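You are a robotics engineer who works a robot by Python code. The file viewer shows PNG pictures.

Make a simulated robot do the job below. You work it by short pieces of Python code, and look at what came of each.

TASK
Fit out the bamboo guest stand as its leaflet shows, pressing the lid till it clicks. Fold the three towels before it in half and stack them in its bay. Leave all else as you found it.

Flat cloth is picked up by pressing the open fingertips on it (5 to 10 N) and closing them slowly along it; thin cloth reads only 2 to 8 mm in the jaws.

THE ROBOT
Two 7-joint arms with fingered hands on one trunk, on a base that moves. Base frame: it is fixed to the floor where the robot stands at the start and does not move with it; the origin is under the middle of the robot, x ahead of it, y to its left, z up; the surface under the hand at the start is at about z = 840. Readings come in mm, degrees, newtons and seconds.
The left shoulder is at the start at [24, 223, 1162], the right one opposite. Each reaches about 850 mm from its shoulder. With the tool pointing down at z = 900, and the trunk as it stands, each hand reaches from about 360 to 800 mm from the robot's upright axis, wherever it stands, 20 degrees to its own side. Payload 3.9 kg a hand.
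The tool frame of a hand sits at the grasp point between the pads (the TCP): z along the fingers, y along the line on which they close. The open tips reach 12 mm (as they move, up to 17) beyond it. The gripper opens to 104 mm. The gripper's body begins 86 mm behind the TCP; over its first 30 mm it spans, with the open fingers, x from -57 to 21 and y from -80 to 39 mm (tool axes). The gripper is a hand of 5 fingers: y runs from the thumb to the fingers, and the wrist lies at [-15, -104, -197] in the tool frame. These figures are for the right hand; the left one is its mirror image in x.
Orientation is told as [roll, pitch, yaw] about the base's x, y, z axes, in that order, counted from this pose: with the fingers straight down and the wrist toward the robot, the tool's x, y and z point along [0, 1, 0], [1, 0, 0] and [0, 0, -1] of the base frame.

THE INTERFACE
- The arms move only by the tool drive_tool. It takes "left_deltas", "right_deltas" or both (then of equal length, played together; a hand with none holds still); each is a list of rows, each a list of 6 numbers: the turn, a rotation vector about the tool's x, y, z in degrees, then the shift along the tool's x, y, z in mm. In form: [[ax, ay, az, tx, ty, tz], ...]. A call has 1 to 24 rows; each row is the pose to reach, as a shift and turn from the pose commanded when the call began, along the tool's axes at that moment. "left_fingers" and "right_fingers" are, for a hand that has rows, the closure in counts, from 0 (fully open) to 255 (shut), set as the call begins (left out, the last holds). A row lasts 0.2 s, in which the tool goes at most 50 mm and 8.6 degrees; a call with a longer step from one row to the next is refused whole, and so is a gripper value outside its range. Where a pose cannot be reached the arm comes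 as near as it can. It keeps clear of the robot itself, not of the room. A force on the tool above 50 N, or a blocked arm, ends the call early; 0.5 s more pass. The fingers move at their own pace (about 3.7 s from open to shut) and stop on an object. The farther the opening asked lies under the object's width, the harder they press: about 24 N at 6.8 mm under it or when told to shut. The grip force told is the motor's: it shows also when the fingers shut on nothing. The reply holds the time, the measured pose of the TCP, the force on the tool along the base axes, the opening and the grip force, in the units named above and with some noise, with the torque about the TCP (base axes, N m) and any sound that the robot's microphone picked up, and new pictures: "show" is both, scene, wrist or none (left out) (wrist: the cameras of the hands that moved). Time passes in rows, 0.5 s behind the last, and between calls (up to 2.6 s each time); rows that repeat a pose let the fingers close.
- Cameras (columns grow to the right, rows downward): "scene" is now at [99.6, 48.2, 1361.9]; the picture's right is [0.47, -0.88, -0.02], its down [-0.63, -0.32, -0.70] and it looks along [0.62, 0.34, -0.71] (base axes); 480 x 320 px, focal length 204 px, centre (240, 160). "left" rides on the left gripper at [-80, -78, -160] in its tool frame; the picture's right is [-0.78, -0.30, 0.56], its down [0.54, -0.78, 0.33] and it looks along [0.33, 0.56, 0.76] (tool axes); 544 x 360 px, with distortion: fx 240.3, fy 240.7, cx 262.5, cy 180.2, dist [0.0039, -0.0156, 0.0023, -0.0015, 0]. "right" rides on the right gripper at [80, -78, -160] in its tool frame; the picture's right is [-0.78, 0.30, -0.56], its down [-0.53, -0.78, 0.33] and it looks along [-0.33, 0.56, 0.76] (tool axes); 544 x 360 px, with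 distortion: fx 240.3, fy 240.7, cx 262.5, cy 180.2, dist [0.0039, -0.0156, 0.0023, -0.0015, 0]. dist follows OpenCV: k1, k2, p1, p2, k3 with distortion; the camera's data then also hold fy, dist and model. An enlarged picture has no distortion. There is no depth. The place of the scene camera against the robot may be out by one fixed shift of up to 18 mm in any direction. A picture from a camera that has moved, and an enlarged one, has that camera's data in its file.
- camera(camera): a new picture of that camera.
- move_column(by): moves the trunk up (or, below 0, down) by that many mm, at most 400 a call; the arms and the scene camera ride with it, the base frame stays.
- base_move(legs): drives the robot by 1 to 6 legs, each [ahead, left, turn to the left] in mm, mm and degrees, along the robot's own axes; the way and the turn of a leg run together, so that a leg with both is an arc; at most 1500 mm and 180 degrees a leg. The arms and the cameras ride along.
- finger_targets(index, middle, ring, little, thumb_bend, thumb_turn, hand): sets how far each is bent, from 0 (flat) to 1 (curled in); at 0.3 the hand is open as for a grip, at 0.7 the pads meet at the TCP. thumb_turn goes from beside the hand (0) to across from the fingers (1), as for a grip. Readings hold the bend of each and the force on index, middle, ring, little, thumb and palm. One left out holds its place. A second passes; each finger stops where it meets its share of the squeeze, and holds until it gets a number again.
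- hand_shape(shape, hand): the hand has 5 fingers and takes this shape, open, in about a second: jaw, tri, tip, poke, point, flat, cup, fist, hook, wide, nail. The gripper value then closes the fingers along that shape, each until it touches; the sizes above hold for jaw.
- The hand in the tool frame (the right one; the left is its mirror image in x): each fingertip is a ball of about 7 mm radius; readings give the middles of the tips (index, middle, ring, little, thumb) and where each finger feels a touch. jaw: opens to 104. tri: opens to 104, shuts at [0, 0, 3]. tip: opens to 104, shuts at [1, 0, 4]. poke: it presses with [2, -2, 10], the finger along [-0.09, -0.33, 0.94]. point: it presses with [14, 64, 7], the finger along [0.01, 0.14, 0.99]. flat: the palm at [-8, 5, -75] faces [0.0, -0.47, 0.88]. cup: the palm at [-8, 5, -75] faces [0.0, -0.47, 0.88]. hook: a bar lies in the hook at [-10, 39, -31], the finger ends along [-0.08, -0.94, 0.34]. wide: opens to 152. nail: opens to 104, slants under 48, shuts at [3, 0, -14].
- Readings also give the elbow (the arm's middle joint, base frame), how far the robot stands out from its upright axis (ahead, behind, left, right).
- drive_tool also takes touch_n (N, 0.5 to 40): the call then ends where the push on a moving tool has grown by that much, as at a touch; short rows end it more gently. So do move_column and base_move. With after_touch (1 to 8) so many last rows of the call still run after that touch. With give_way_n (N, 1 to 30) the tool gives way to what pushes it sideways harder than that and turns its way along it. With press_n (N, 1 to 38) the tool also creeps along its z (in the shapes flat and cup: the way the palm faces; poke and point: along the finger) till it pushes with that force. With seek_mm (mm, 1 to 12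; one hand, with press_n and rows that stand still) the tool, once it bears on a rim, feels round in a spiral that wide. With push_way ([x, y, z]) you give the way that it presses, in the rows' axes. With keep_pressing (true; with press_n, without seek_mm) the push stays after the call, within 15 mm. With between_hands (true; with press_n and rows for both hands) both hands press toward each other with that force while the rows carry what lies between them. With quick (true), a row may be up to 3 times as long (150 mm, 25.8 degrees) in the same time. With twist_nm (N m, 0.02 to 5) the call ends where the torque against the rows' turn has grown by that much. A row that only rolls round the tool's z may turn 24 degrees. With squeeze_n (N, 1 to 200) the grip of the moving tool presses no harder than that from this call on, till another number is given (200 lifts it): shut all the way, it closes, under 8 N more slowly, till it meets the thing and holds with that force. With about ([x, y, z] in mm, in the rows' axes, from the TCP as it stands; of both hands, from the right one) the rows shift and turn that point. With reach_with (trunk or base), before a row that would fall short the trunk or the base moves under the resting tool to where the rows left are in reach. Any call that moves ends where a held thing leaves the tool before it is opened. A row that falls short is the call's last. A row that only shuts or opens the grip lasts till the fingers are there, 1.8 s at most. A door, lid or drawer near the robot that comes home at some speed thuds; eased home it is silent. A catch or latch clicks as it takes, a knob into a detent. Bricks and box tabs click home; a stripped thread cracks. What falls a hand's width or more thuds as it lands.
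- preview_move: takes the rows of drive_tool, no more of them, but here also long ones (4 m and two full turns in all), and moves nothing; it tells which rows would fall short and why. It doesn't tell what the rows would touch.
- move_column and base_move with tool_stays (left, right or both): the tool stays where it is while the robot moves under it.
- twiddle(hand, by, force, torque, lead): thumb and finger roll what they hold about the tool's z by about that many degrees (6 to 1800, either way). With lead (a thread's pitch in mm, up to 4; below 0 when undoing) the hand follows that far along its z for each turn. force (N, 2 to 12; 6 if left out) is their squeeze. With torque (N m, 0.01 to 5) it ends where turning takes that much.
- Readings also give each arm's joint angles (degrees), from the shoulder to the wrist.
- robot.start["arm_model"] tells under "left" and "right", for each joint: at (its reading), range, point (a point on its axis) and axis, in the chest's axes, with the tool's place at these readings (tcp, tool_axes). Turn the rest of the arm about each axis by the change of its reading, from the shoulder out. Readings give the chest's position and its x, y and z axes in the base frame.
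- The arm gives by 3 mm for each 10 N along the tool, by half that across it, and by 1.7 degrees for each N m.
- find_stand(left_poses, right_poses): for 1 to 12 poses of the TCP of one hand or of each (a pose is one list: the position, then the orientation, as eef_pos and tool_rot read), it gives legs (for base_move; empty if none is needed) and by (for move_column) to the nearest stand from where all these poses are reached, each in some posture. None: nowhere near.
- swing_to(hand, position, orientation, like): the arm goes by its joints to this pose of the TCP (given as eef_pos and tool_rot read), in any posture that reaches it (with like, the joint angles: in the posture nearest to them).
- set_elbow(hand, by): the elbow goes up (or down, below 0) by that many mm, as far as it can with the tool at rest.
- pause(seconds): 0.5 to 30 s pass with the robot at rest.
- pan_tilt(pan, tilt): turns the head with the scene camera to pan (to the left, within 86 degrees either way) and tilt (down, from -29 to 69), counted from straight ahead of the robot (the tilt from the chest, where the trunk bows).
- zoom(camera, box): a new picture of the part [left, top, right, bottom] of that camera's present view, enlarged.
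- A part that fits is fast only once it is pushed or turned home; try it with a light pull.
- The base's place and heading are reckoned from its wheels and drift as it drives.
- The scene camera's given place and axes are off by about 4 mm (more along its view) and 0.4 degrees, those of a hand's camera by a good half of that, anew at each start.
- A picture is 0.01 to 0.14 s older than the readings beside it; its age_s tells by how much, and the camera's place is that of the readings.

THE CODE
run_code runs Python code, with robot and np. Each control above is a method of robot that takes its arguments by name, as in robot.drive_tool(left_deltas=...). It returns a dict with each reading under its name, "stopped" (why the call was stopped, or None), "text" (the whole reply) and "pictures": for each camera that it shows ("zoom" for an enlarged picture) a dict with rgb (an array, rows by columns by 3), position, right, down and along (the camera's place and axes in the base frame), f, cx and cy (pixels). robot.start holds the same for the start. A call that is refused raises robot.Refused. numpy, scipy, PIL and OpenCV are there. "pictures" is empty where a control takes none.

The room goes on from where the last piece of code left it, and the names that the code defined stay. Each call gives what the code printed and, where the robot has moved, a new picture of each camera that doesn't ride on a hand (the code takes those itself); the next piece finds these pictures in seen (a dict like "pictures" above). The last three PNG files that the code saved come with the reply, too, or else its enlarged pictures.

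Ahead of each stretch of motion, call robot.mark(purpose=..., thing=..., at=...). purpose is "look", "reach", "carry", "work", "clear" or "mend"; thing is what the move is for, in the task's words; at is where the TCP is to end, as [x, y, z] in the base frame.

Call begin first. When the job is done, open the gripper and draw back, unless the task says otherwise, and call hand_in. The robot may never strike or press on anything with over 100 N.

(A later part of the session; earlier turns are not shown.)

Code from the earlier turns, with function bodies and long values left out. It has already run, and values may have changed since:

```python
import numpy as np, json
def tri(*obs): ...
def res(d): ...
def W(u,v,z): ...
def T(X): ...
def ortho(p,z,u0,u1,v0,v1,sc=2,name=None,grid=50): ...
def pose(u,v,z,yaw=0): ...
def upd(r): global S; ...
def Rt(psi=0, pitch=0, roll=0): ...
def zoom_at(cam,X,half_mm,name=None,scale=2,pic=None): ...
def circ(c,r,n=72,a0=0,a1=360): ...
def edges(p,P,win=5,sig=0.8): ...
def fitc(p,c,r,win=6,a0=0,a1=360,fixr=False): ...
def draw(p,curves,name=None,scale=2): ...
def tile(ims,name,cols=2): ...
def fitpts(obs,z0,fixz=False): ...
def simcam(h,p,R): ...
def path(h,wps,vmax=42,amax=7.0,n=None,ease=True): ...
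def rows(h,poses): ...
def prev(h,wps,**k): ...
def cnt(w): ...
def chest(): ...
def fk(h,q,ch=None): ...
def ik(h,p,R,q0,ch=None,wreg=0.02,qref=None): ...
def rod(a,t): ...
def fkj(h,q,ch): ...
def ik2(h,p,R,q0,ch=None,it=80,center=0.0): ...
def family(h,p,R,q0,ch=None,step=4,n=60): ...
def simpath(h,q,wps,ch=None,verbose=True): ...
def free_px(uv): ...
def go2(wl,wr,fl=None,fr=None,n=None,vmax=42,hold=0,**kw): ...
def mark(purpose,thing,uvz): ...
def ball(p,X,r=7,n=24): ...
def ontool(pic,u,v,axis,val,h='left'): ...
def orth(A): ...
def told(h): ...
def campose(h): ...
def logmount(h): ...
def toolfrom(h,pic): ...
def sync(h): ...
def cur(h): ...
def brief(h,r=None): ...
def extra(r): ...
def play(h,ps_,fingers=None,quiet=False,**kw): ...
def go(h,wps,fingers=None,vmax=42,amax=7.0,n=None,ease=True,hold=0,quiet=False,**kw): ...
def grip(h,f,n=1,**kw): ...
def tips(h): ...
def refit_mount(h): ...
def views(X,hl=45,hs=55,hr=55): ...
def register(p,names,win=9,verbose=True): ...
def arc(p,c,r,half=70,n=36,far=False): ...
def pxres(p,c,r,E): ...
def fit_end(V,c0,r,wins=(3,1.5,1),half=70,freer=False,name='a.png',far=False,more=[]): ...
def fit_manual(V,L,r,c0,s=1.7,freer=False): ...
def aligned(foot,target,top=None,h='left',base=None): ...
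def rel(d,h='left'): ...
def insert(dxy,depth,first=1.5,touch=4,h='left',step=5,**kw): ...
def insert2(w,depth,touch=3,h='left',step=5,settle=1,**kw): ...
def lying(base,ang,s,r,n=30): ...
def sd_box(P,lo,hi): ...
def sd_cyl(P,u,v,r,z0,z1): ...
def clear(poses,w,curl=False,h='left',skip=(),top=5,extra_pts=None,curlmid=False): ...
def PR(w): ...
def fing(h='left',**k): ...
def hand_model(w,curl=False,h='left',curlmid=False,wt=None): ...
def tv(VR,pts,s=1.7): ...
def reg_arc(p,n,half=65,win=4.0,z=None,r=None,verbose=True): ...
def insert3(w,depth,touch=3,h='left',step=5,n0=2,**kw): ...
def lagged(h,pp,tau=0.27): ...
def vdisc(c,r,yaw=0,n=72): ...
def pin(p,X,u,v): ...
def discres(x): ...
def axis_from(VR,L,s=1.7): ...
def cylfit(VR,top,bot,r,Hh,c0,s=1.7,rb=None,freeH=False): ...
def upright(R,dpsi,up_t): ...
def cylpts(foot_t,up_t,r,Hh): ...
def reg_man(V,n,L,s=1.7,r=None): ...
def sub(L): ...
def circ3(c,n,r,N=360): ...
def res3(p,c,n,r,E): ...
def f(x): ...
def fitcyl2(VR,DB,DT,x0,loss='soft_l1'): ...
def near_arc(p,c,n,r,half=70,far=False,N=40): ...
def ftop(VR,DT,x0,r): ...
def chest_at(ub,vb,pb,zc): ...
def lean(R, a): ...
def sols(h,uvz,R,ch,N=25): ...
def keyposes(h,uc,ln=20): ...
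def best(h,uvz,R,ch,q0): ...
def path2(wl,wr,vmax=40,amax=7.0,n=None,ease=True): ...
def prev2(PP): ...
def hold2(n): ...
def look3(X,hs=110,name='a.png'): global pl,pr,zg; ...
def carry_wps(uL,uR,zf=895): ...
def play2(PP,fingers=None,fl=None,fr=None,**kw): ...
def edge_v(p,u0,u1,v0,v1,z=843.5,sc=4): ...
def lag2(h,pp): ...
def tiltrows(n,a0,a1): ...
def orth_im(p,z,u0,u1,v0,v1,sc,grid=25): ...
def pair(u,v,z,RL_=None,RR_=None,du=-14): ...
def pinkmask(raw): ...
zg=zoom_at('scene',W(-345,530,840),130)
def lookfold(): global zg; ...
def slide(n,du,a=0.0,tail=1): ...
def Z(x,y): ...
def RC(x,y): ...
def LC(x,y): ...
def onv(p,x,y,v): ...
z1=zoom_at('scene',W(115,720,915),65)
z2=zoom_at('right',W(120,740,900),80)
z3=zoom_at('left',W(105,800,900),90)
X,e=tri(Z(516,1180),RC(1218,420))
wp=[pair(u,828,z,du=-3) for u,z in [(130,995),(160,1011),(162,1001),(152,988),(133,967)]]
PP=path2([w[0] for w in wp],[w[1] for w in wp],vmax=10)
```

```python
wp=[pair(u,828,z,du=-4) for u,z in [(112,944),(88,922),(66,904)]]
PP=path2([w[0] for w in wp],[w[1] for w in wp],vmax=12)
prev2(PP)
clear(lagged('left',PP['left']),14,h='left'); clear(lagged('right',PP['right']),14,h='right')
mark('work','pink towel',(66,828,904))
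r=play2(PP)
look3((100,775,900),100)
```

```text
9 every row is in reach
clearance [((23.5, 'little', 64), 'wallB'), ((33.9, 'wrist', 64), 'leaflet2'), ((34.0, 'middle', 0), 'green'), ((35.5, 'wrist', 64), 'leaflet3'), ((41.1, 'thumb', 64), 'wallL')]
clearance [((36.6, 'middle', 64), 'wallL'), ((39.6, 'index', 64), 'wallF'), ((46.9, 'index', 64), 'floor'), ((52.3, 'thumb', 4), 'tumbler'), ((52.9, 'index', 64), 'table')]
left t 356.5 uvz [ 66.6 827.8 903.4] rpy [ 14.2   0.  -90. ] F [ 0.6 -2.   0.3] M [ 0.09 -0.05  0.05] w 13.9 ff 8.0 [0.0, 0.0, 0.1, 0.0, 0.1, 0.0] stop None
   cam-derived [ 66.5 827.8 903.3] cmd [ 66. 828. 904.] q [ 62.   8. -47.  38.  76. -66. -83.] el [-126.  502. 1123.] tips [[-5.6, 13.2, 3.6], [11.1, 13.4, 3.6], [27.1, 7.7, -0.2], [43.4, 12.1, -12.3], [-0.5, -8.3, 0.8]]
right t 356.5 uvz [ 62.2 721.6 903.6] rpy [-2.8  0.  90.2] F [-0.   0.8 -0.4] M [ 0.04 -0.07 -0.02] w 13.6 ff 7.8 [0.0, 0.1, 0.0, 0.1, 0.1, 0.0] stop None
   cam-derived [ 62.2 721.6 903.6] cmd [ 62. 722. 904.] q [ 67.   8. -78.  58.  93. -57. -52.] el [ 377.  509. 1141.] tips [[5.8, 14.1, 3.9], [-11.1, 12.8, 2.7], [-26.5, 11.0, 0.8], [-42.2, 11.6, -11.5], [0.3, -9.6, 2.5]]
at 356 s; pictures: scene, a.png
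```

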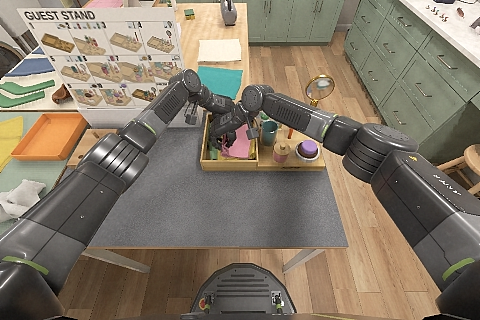

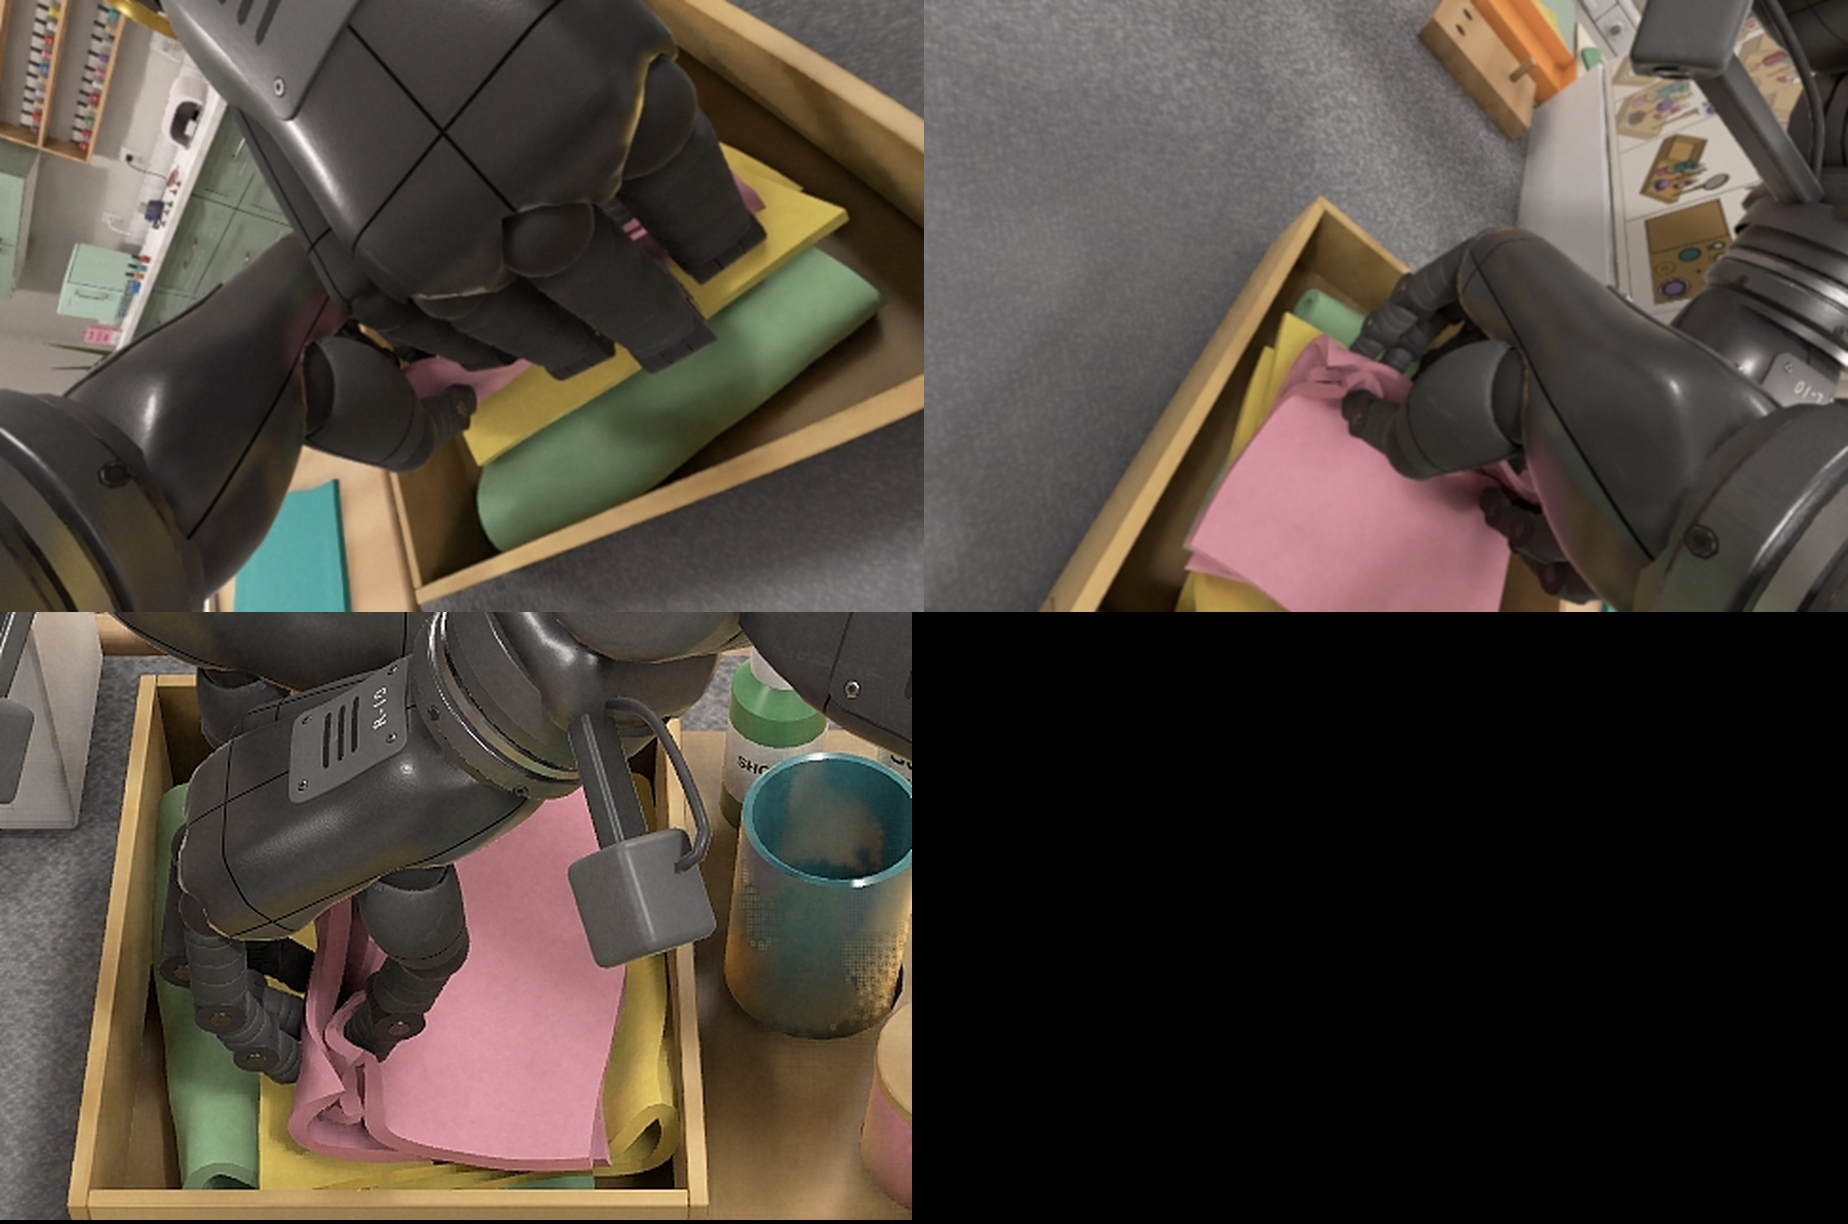

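```python
clear([cur('left')],70,h='left'); clear([cur('right')],70,h='right')
mark('clear','pink towel',(66,828,904))
r=play2(hold2(7),fingers=cnt(66),squeeze_n=200)
look3((80,775,900),100)
```

```text
clearance [((19.1, 'thumb', 0), 'wallL'), ((23.1, 'little', 0), 'wallB'), ((33.7, 'wrist', 0), 'leaflet2'), ((35.4, 'wrist', 0), 'leaflet3'), ((45.5, 'index', 0), 'floor')]
clearance [((17.9, 'middle', 0), 'wallL'), ((39.5, 'index', 0), 'wallF'), ((46.5, 'index', 0), 'floor'), ((49.7, 'thumb', 0), 'wallR'), ((52.5, 'index', 0), 'table')]
left t 358.8 uvz [ 66.5 828.  903.4] rpy [ 14.2   0.1 -90. ] F [ 0.2 -0.7  0.4] M [ 0.08 -0.07  0.04] w 67.1 ff 0.1 [0.0, 0.1, 0.0, 0.0, 0.0, 0.0] stop None
   cam-derived [ 66.4 827.9 903.2] cmd [ 66. 828. 904.] q [ 62.   8. -47.  38.  76. -66. -83.] el [-126.  502. 1124.] tips [[-7.0, 40.5, 3.8], [10.7, 40.4, 3.9], [27.7, 40.0, -0.1], [41.9, 40.7, -12.3], [-0.1, -40.8, 2.8]]
right t 358.8 uvz [ 62.1 721.5 903.7] rpy [-2.8  0.  90.1] F [-0.1 -0.4 -0.2] M [ 0.02 -0.06 -0.02] w 68.4 ff 0.1 [0.0, 0.1, 0.0, 0.0, 0.0, 0.0] stop None
   cam-derived [ 62.1 721.4 903.7] cmd [ 62. 722. 904.] q [ 67.   9. -78.  58.  93. -57. -52.] el [ 378.  510. 1141.] tips [[6.0, 40.5, 4.2], [-10.6, 40.1, 4.5], [-28.0, 40.7, -1.1], [-42.3, 40.1, -11.6], [-0.2, -42.6, 3.8]]
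  > left_mean force: [-0.63, -0.77, 0.39]
  > right_mean force: [-0.06, 0.13, -0.21]
at 359 s; pictures: scene, a.png
```

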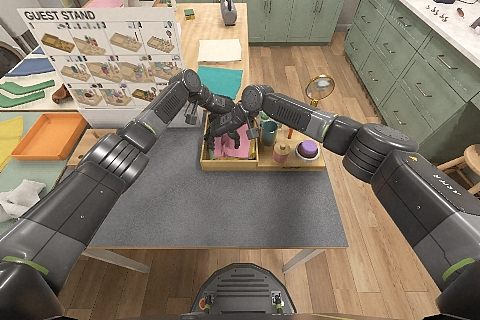

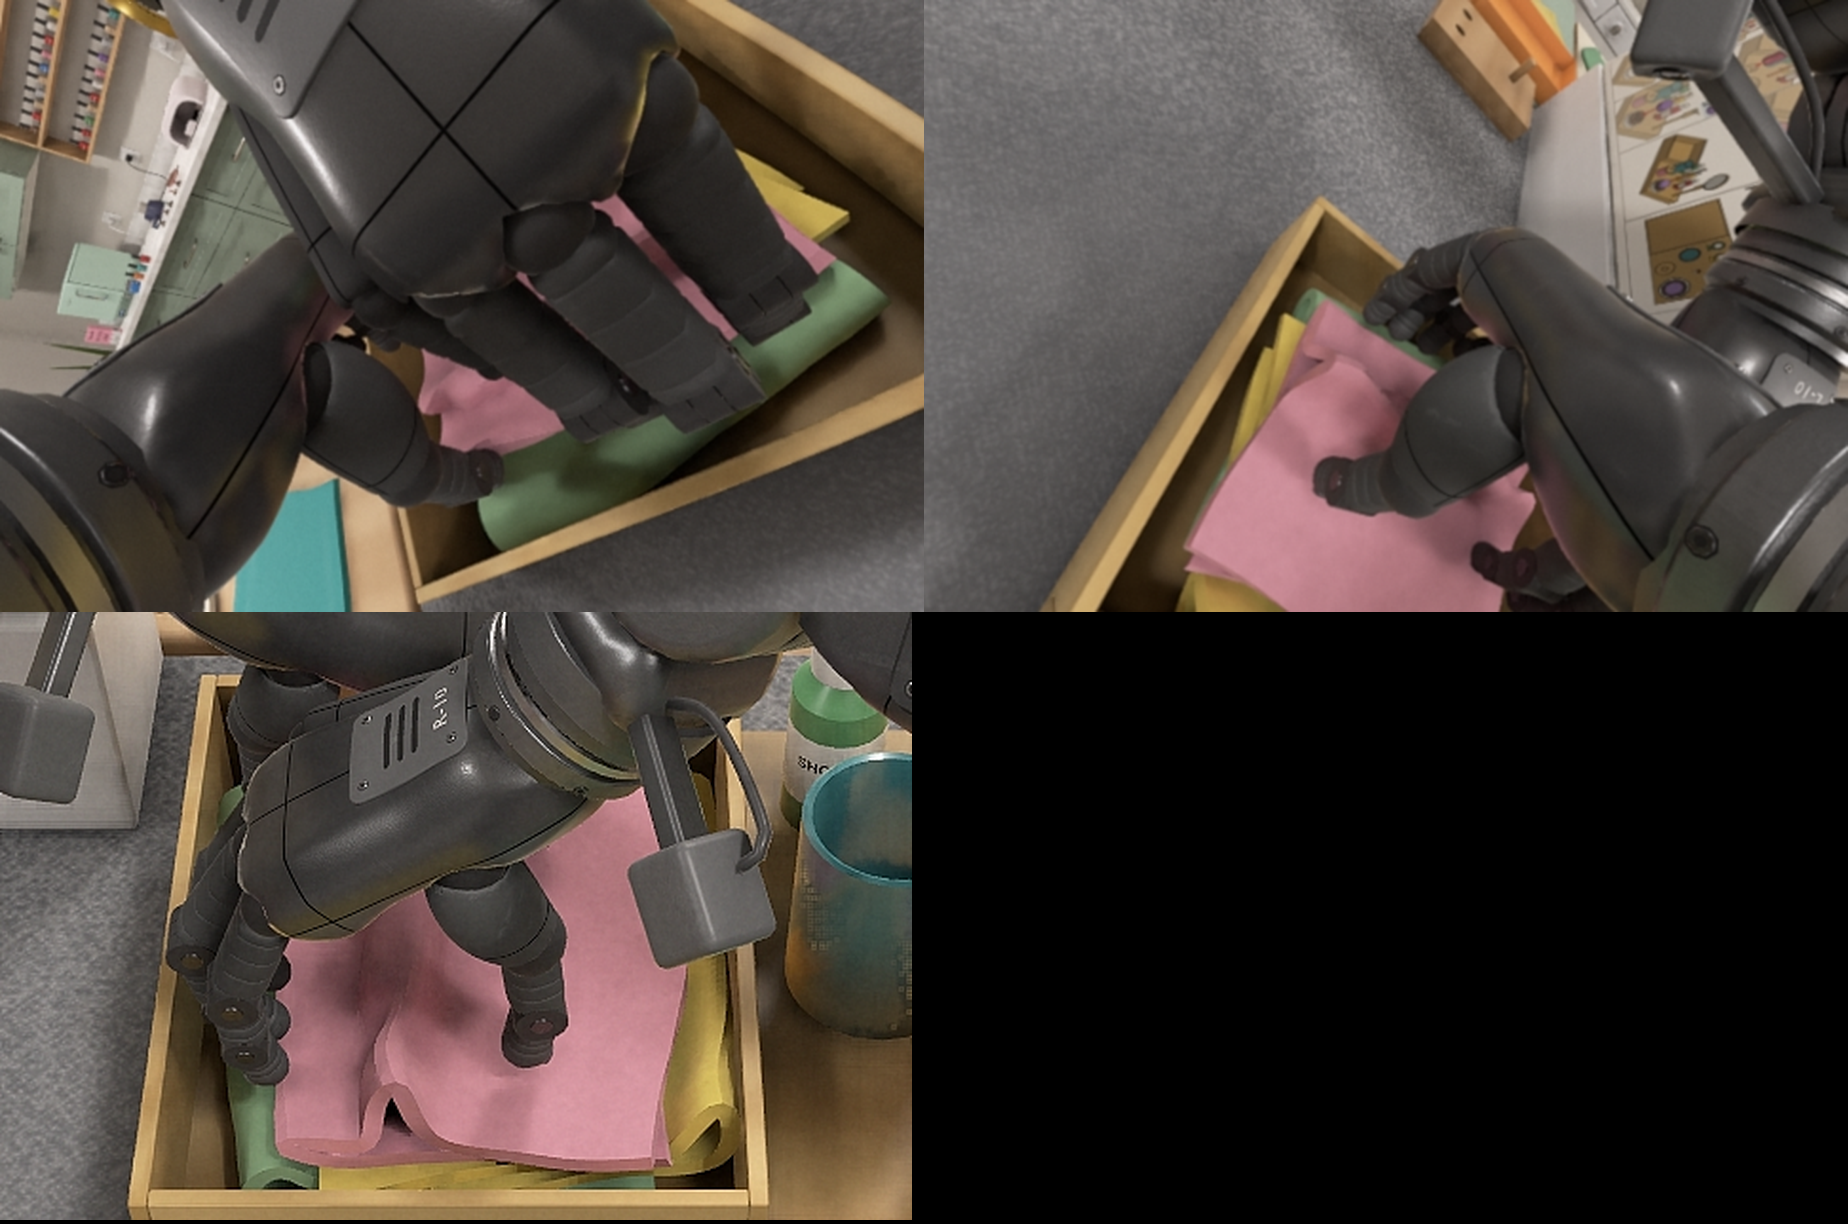

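```python
PP=path2([((68,828,930),None),((72,822,985),None)],[((64,722,930),None),((68,716,985),None)],vmax=22)
prev2(PP)
mark('clear','pink towel',(72,822,985))
r=play2(PP)
look3((80,775,885),105)
```

```text
5 every row is in reach
left t 360.4 uvz [ 72.2 821.4 984.5] rpy [ 14.2   0.1 -90. ] F [ 0.3 -0.6  0.3] M [ 0.09 -0.06  0.04] w 67.1 ff 0.1 [0.0, 0.0, 0.0, 0.0, 0.0, 0.0] stop None
   cam-derived [ 72.1 821.3 984.5] cmd [ 72. 822. 985.] q [ 65.  11. -46.  51.  75. -73. -71.] el [-148.  507. 1141.] tips [[-7.0, 40.5, 3.8], [10.7, 40.4, 3.9], [27.7, 40.0, -0.1], [41.9, 40.7, -12.3], [-0.1, -40.8, 2.8]]
right t 360.4 uvz [ 68.2 715.1 984.3] rpy [-2.8  0.  90.1] F [ 0.  -0.4 -0.3] M [ 0.06 -0.05 -0.03] w 68.4 ff 0.1 [0.0, 0.0, 0.0, 0.0, 0.0, 0.1] stop None
   cam-derived [ 68.1 715.  984.4] cmd [ 68. 716. 985.] q [ 73.  13. -76.  68.  93. -63. -44.] el [ 402.  518. 1174.] tips [[6.0, 40.5, 4.2], [-10.6, 40.1, 4.5], [-28.0, 40.7, -1.1], [-42.3, 40.1, -11.6], [-0.2, -42.6, 3.8]]
at 360 s; pictures: scene, a.png
```

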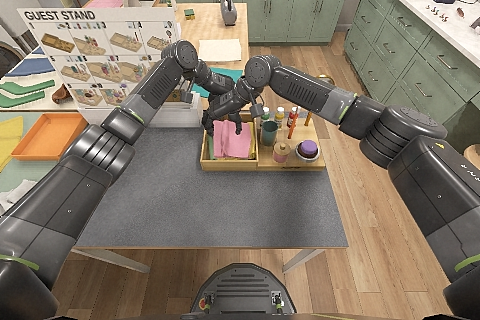

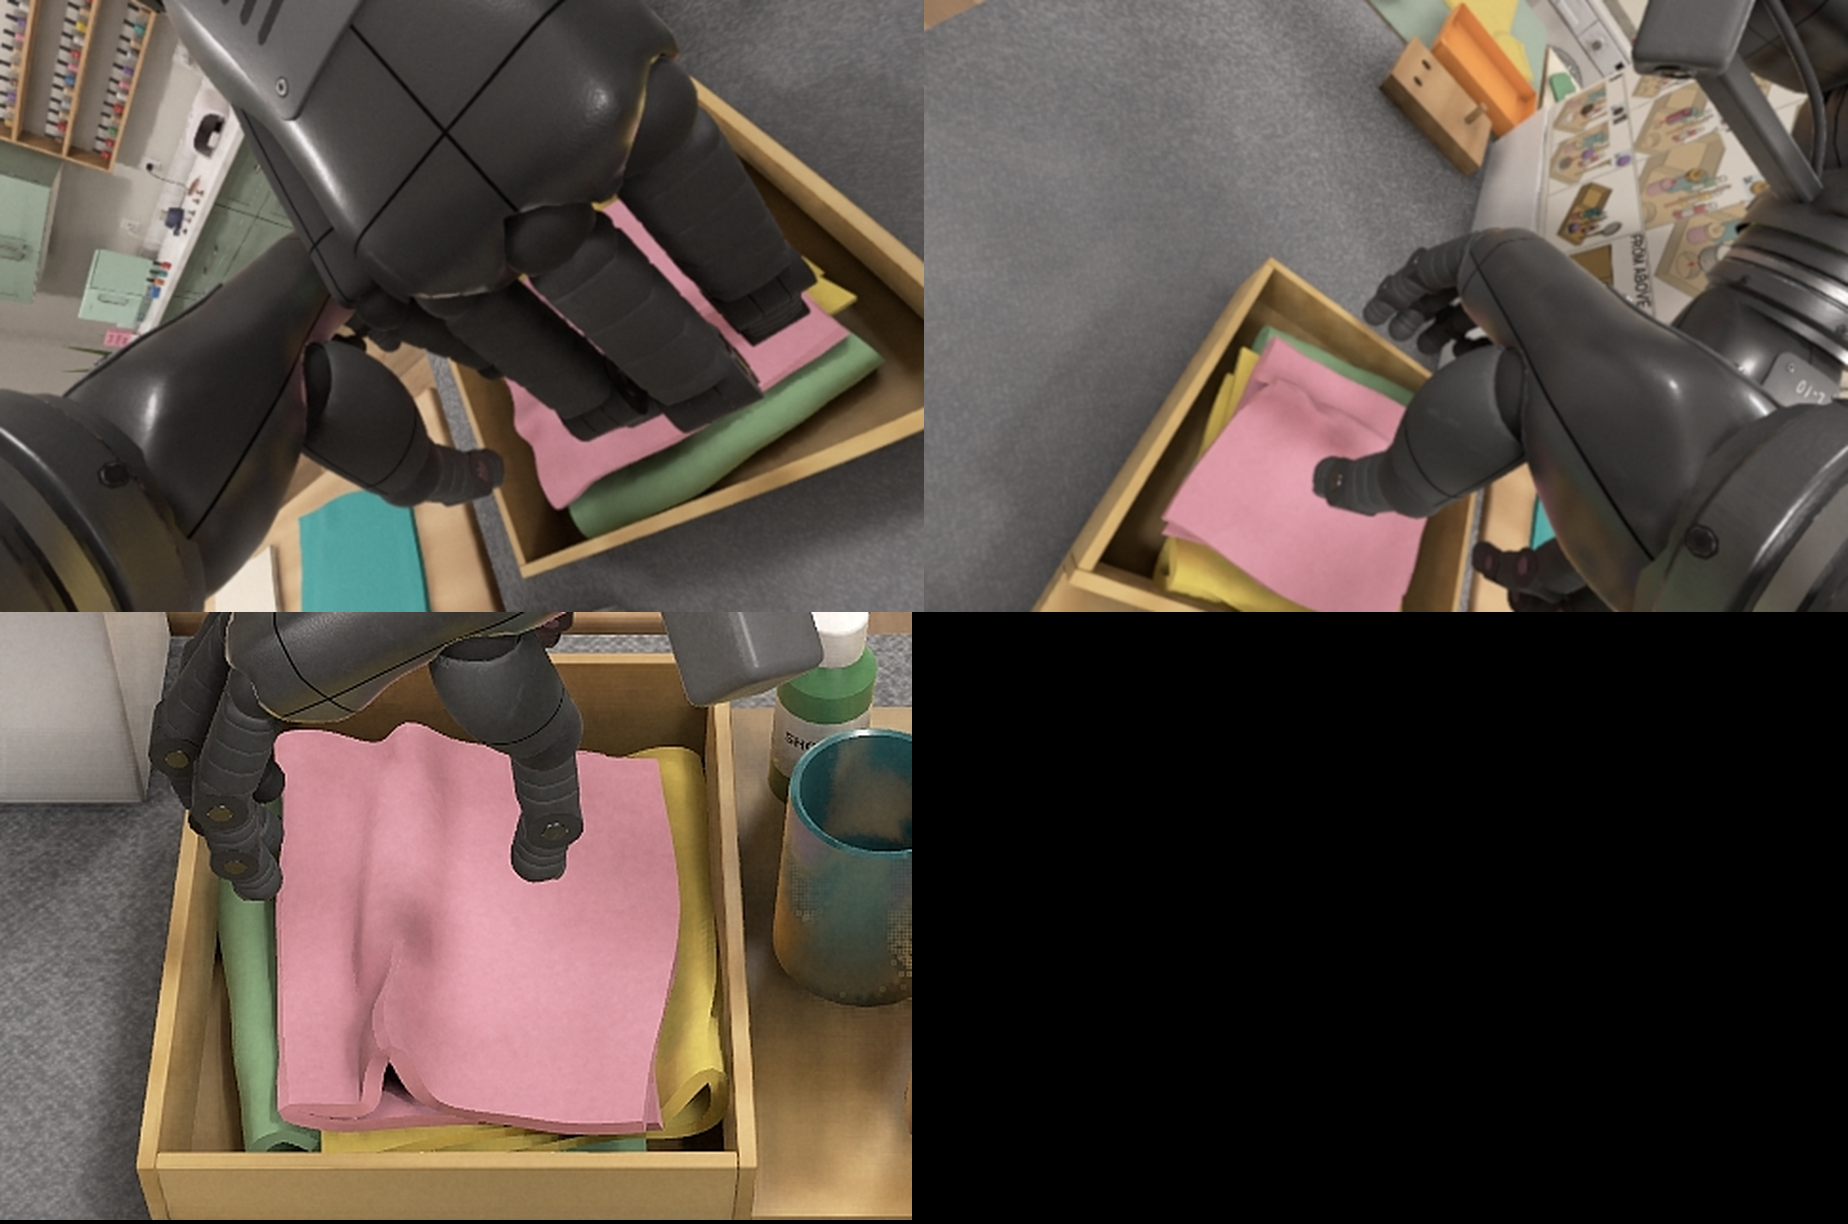

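```python
z1=zoom_at('scene',W(80,700,875),70); z2=zoom_at('right',W(90,710,870),80); z3=zoom_at('left',W(50,850,875),70); z4=zoom_at('scene',W(80,850,875),70)
tile([draw(z1,[],scale=1.9),draw(z2,[],scale=1.7),draw(z3,[],scale=1.7),draw(z4,[],scale=1.9)],'a.png')
ortho(zg,878,-40,210,640,910,sc=4,name='b.png',grid=25);
```

```text
at 360 s; pictures: a.png, b.png
```

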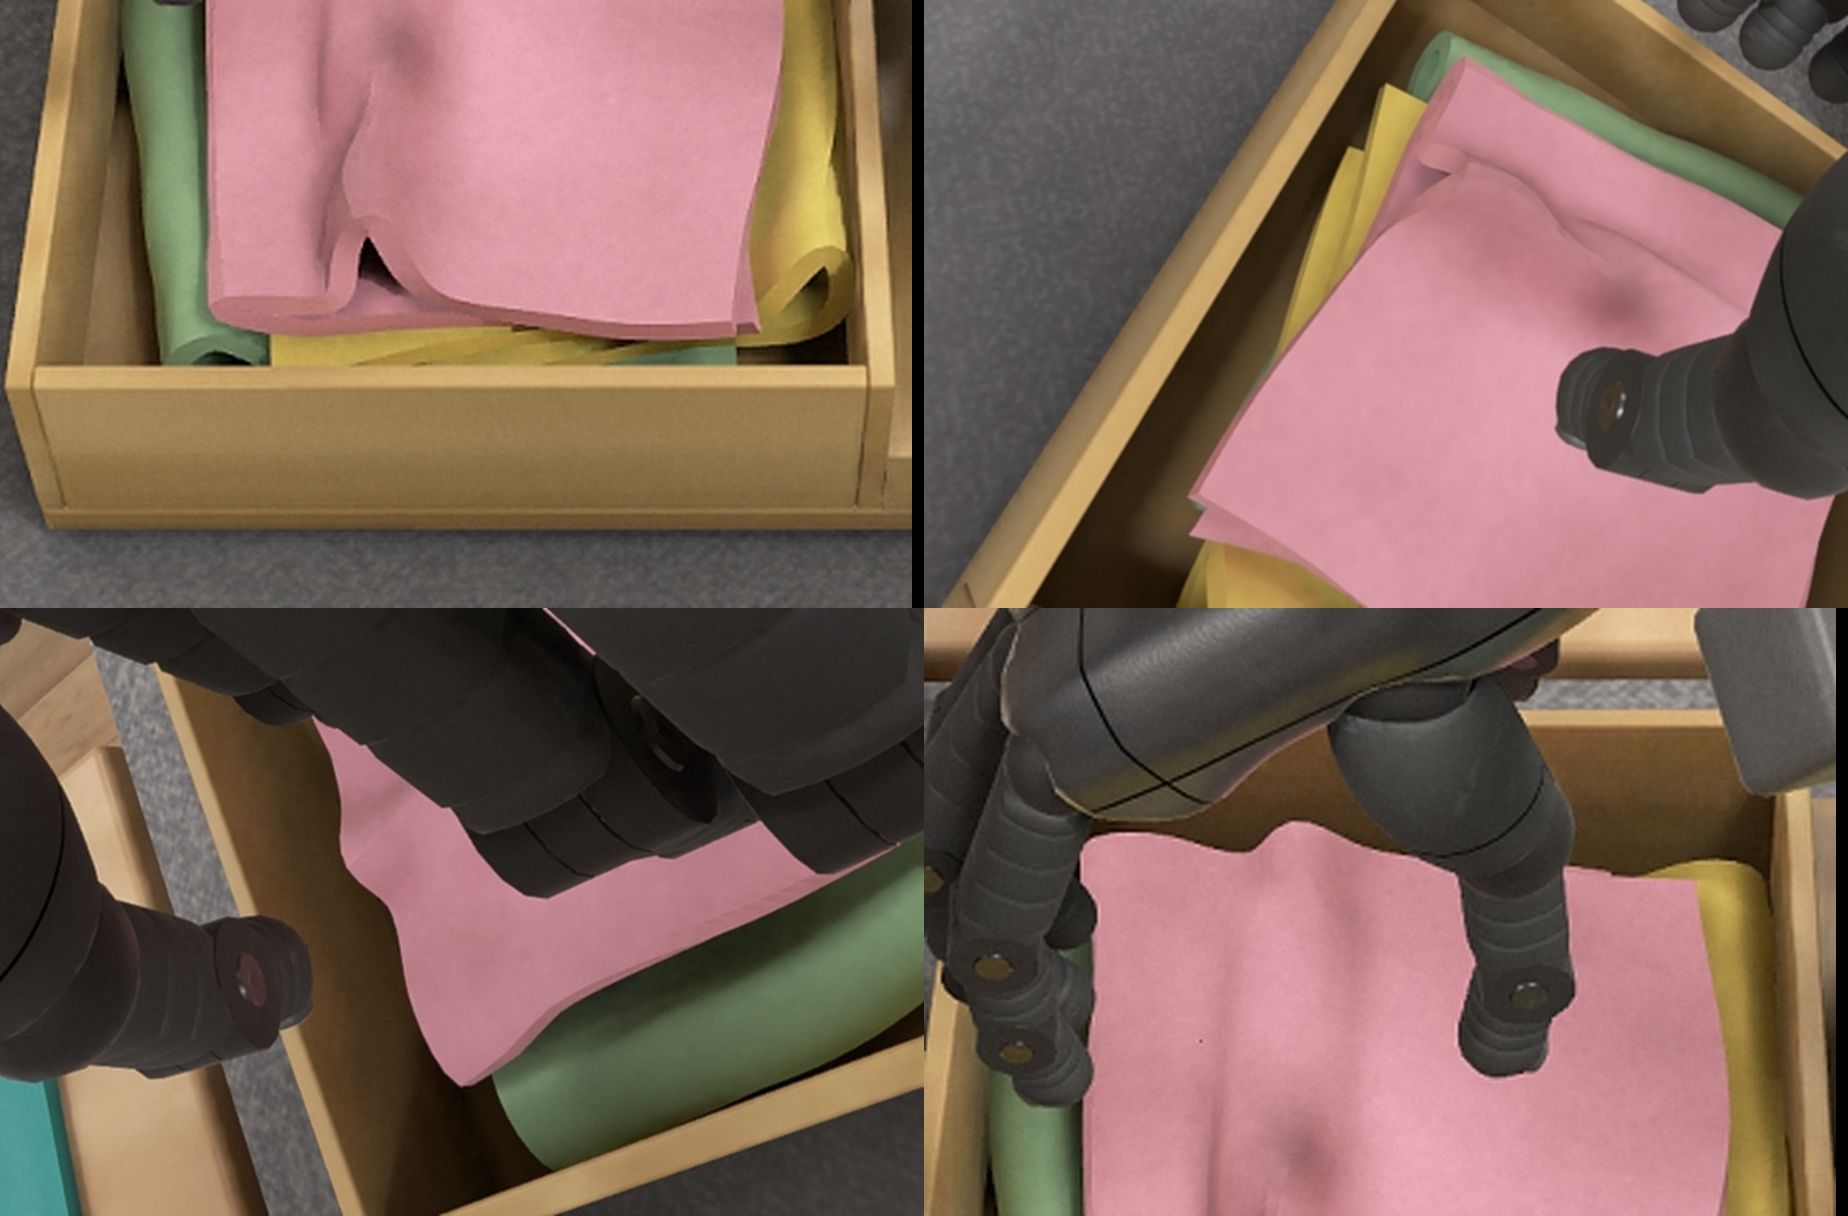

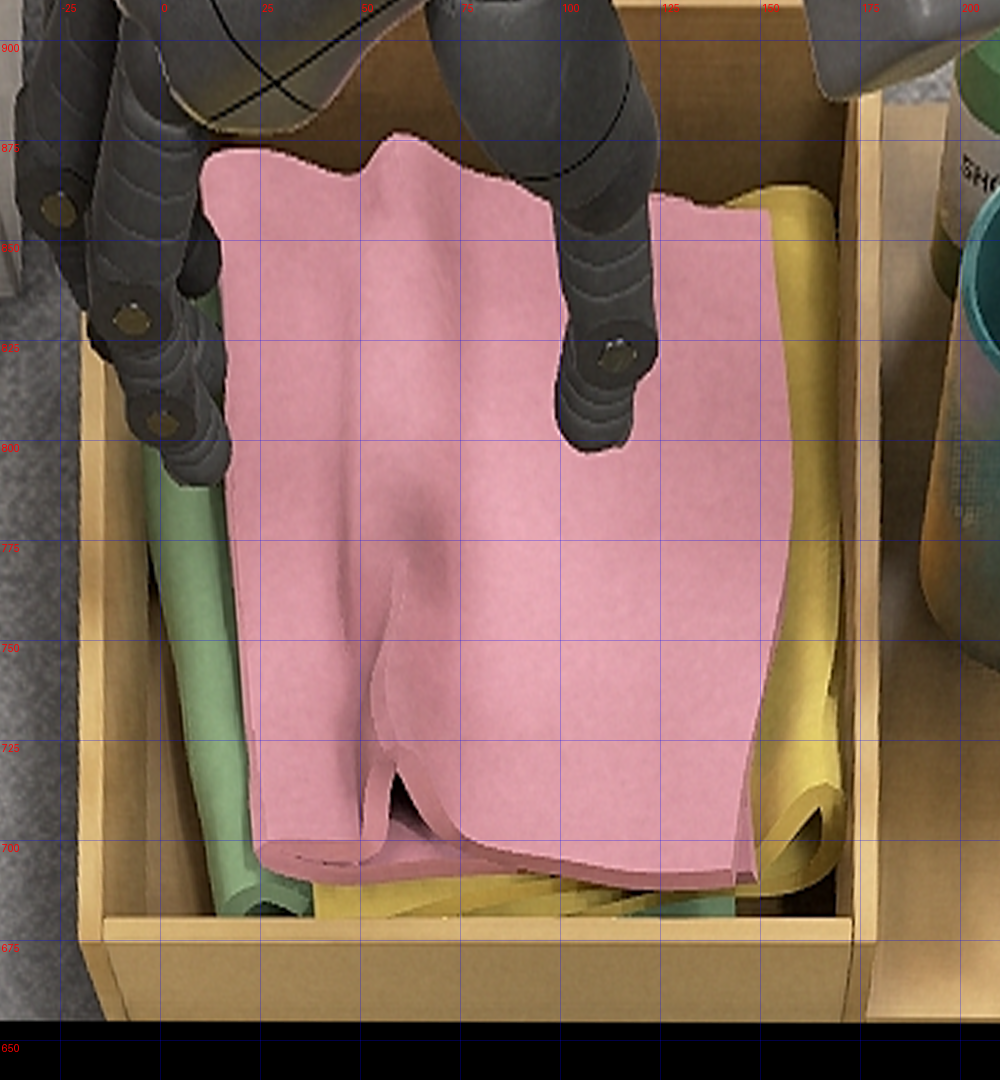

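```python
def A1(x,y): return (z1,x/1.9,y/1.9)
def A2(x,y): return (z2,(x-924)/1.7,y/1.7)
for nm,a,b in [('ruck top',A1(362,216),A2(1466,168)),('ruck inner',A1(368,236),A2(1451,175)),('fold near',A1(211,303),A2(1465,57)),('top corner',A1(733,322),A2(1200,495)),('bottom corner',A1(755,322),A2(1200,536)),('valley',A1(330,297),A2(1423,148)),('green corner',A1(736,347),A2(1193,508))]:
    X,e=tri(a,b); print(nm,T(X),e)
print(T(np.array(z1['position'])))
```

```text
ruck top [ 60.7 701.7 905.7] [0.4, 0.4]
ruck inner [ 61.7 701.1 899. ] [0.5, 0.5]
fold near [ 25.1 693.9 883.9] [0.1, 0.1]
top corner [143.8 686.3 886.7] [0.8, 0.8]
bottom corner [150.  692.8 877.6] [1.5, 1.5]
valley [ 52.6 696.3 882. ] [1.0, 1.0]
green corner [145.8 690.  871.7] [1.5, 1.5]
[ 114.7  281.  1453.9]
at 360 s; pictures: none, as the robot has not moved
```

```python
PP=path2([((45,760,1010),None),((-70,590,1030),Rt(-70))],[((95,655,1010),None),((250,530,1040),Rt(70))],vmax=40)
prev2(PP)
clear(lagged('left',PP['left']),104,h='left'); clear(lagged('right',PP['right']),104,h='right')
```

```text
8 every row is in reach
clearance [((42.1, 'wrist', 0), 'leaflet3'), ((61.8, 'middle', 0), 'green'), ((68.2, 'index', 0), 'tumbler'), ((70.6, 'thumb', 0), 'leaflet2'), ((75.4, 'thumb', 0), 'leaflet1')]
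clearance [((73.8, 'index', 0), 'wallL'), ((76.2, 'thumb', 0), 'tumbler'), ((81.4, 'index', 5), 'wallF'), ((83.8, 'thumb', 0), 'wallR'), ((107.4, 'thumb', 16), 'jar')]
at 360 s; pictures: scene
```

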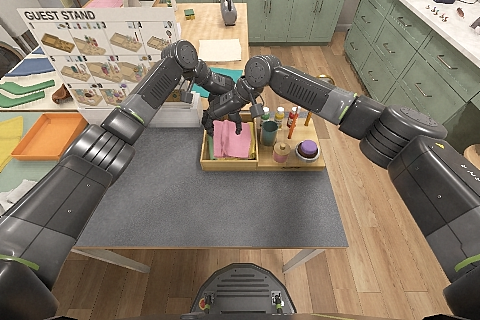

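```python
PP=path2([((45,765,1010),None),((-70,610,1030),Rt(-75))],[((95,652,1010),None),((240,500,1040),Rt(75))],vmax=40)
prev2(PP)
mark('clear','pink towel',(-70,610,1030))
r=play2(PP,fingers=0)
z1=zoom_at('scene',W(200,780,900),190,'a.png',scale=3)
z2=zoom_at('scene',W(-260,890,1110),210,'b.png',scale=3)
```

```text
9 every row is in reach
left t 363.3 uvz [ -69.6  609.1 1030.2] rpy [  0.1   0.2 -75. ] F [0.7 0.2 0.4] M [0.08 0.08 0.  ] w 97.0 ff 0.0 [0.0, 0.0, 0.0, 0.1, 0.1, 0.1] stop None
   cam-derived [ -69.5  609.3 1030. ] cmd [ -70.  610. 1030.] q [ 43.  50. -35. 110.  87. -82. -32.] el [-343.  370. 1119.] tips [[-6.6, 53.5, 4.0], [10.3, 59.6, 4.4], [27.6, 59.3, 0.5], [43.1, 56.4, -18.9], [-0.1, -59.1, 1.1]]
right t 363.3 uvz [ 240.8  499.5 1039.8] rpy [-0.2 -0.2 75.1] F [-0.2 -0.5 -0.1] M [ 0.02 -0.08 -0.03] w 97.5 ff 0.1 [0.0, 0.0, 0.1, 0.0, 0.1, 0.1] stop None
   cam-derived [ 240.8  499.9 1039.9] cmd [ 240.  500. 1040.] q [ 70.  61. -74. 135.  84. -58.  -4.] el [ 626.  372. 1211.] tips [[5.7, 57.1, 3.4], [-11.3, 59.0, 4.7], [-27.7, 59.1, 0.5], [-43.6, 57.0, -19.1], [0.8, -59.8, 2.1]]
at 365 s; pictures: scene, a.png, b.png
```

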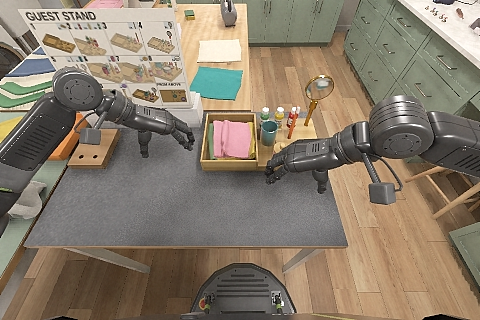

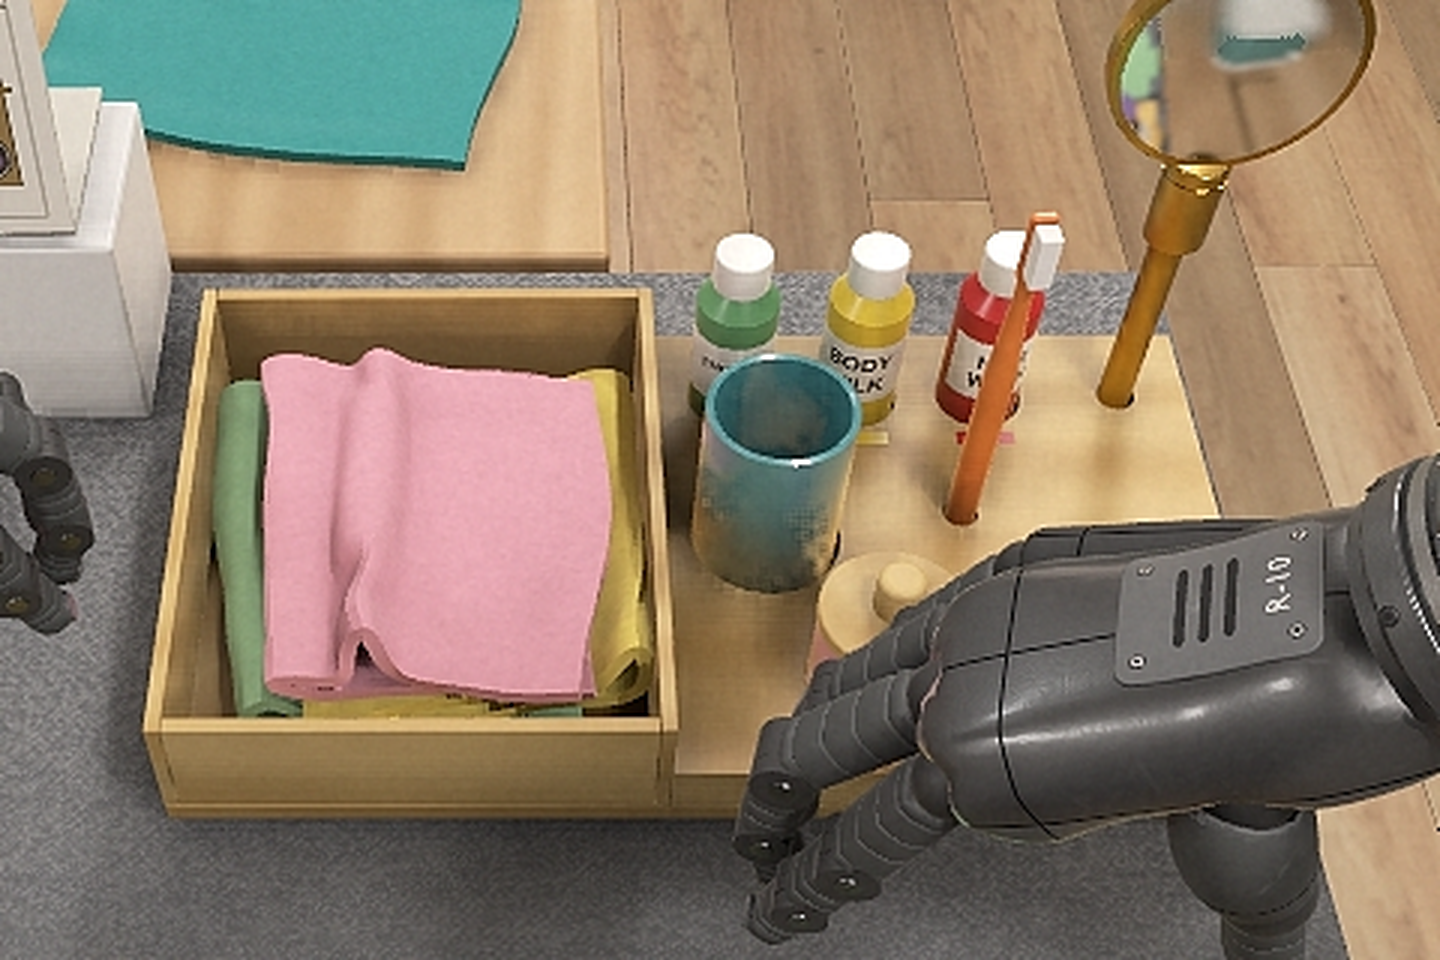

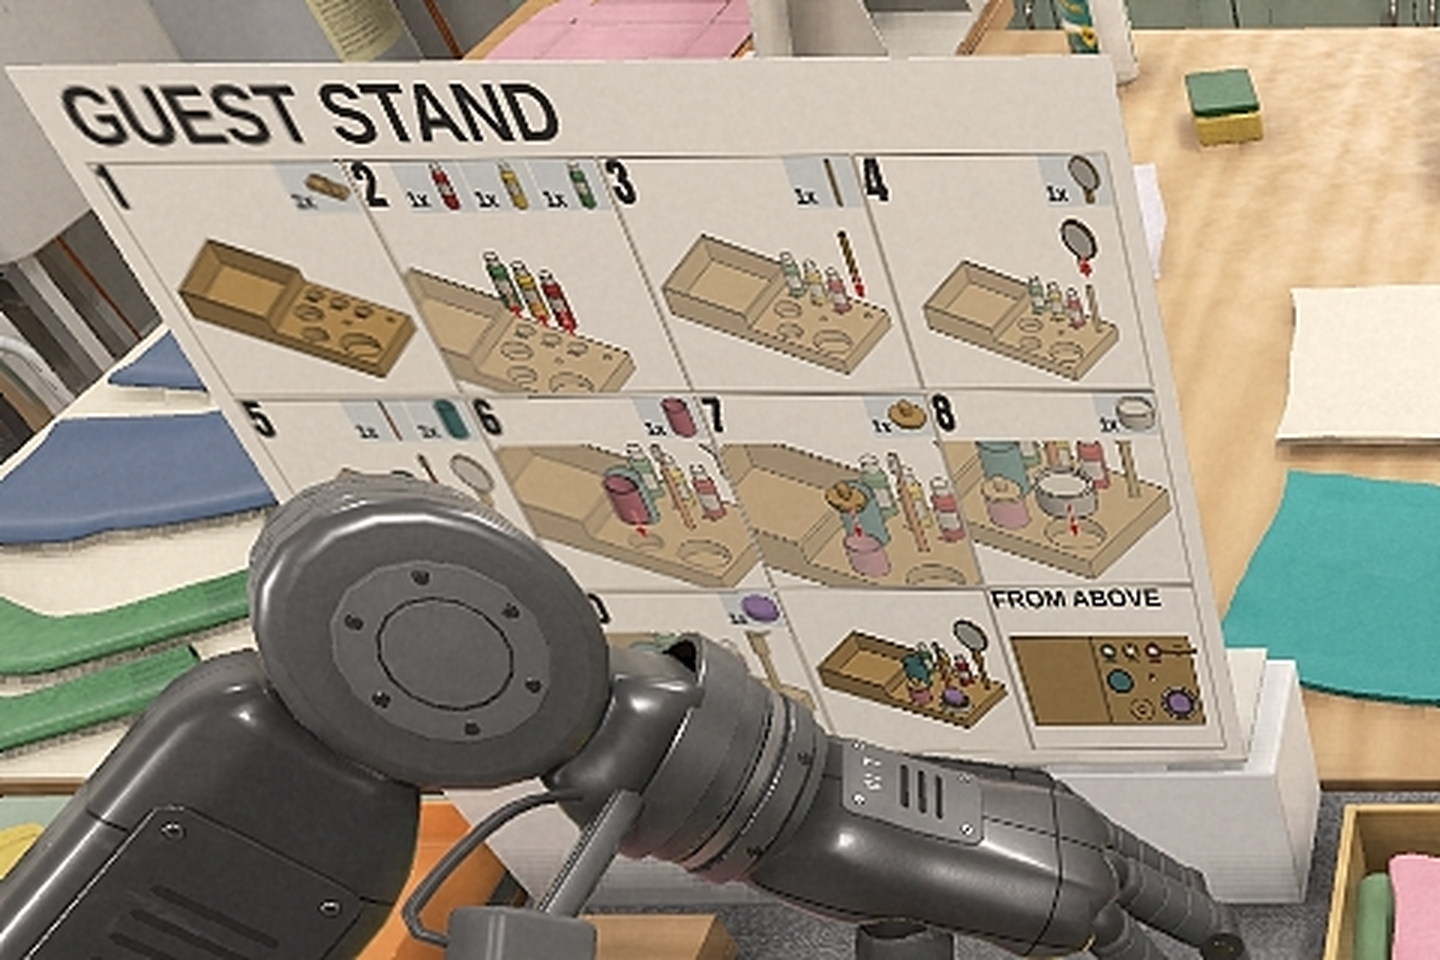

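```python
pl=campose('left'); pr=campose('right')
z1=zoom_at('left',W(290,730,920),150); z2=zoom_at('right',W(290,730,920),150)
tile([draw(pl,[],scale=1.7),draw(pr,[],scale=1.7),draw(z1,[],scale=1.7),draw(z2,[],scale=1.7)],'a.png')
```

```text
at 367 s; pictures: a.png
```

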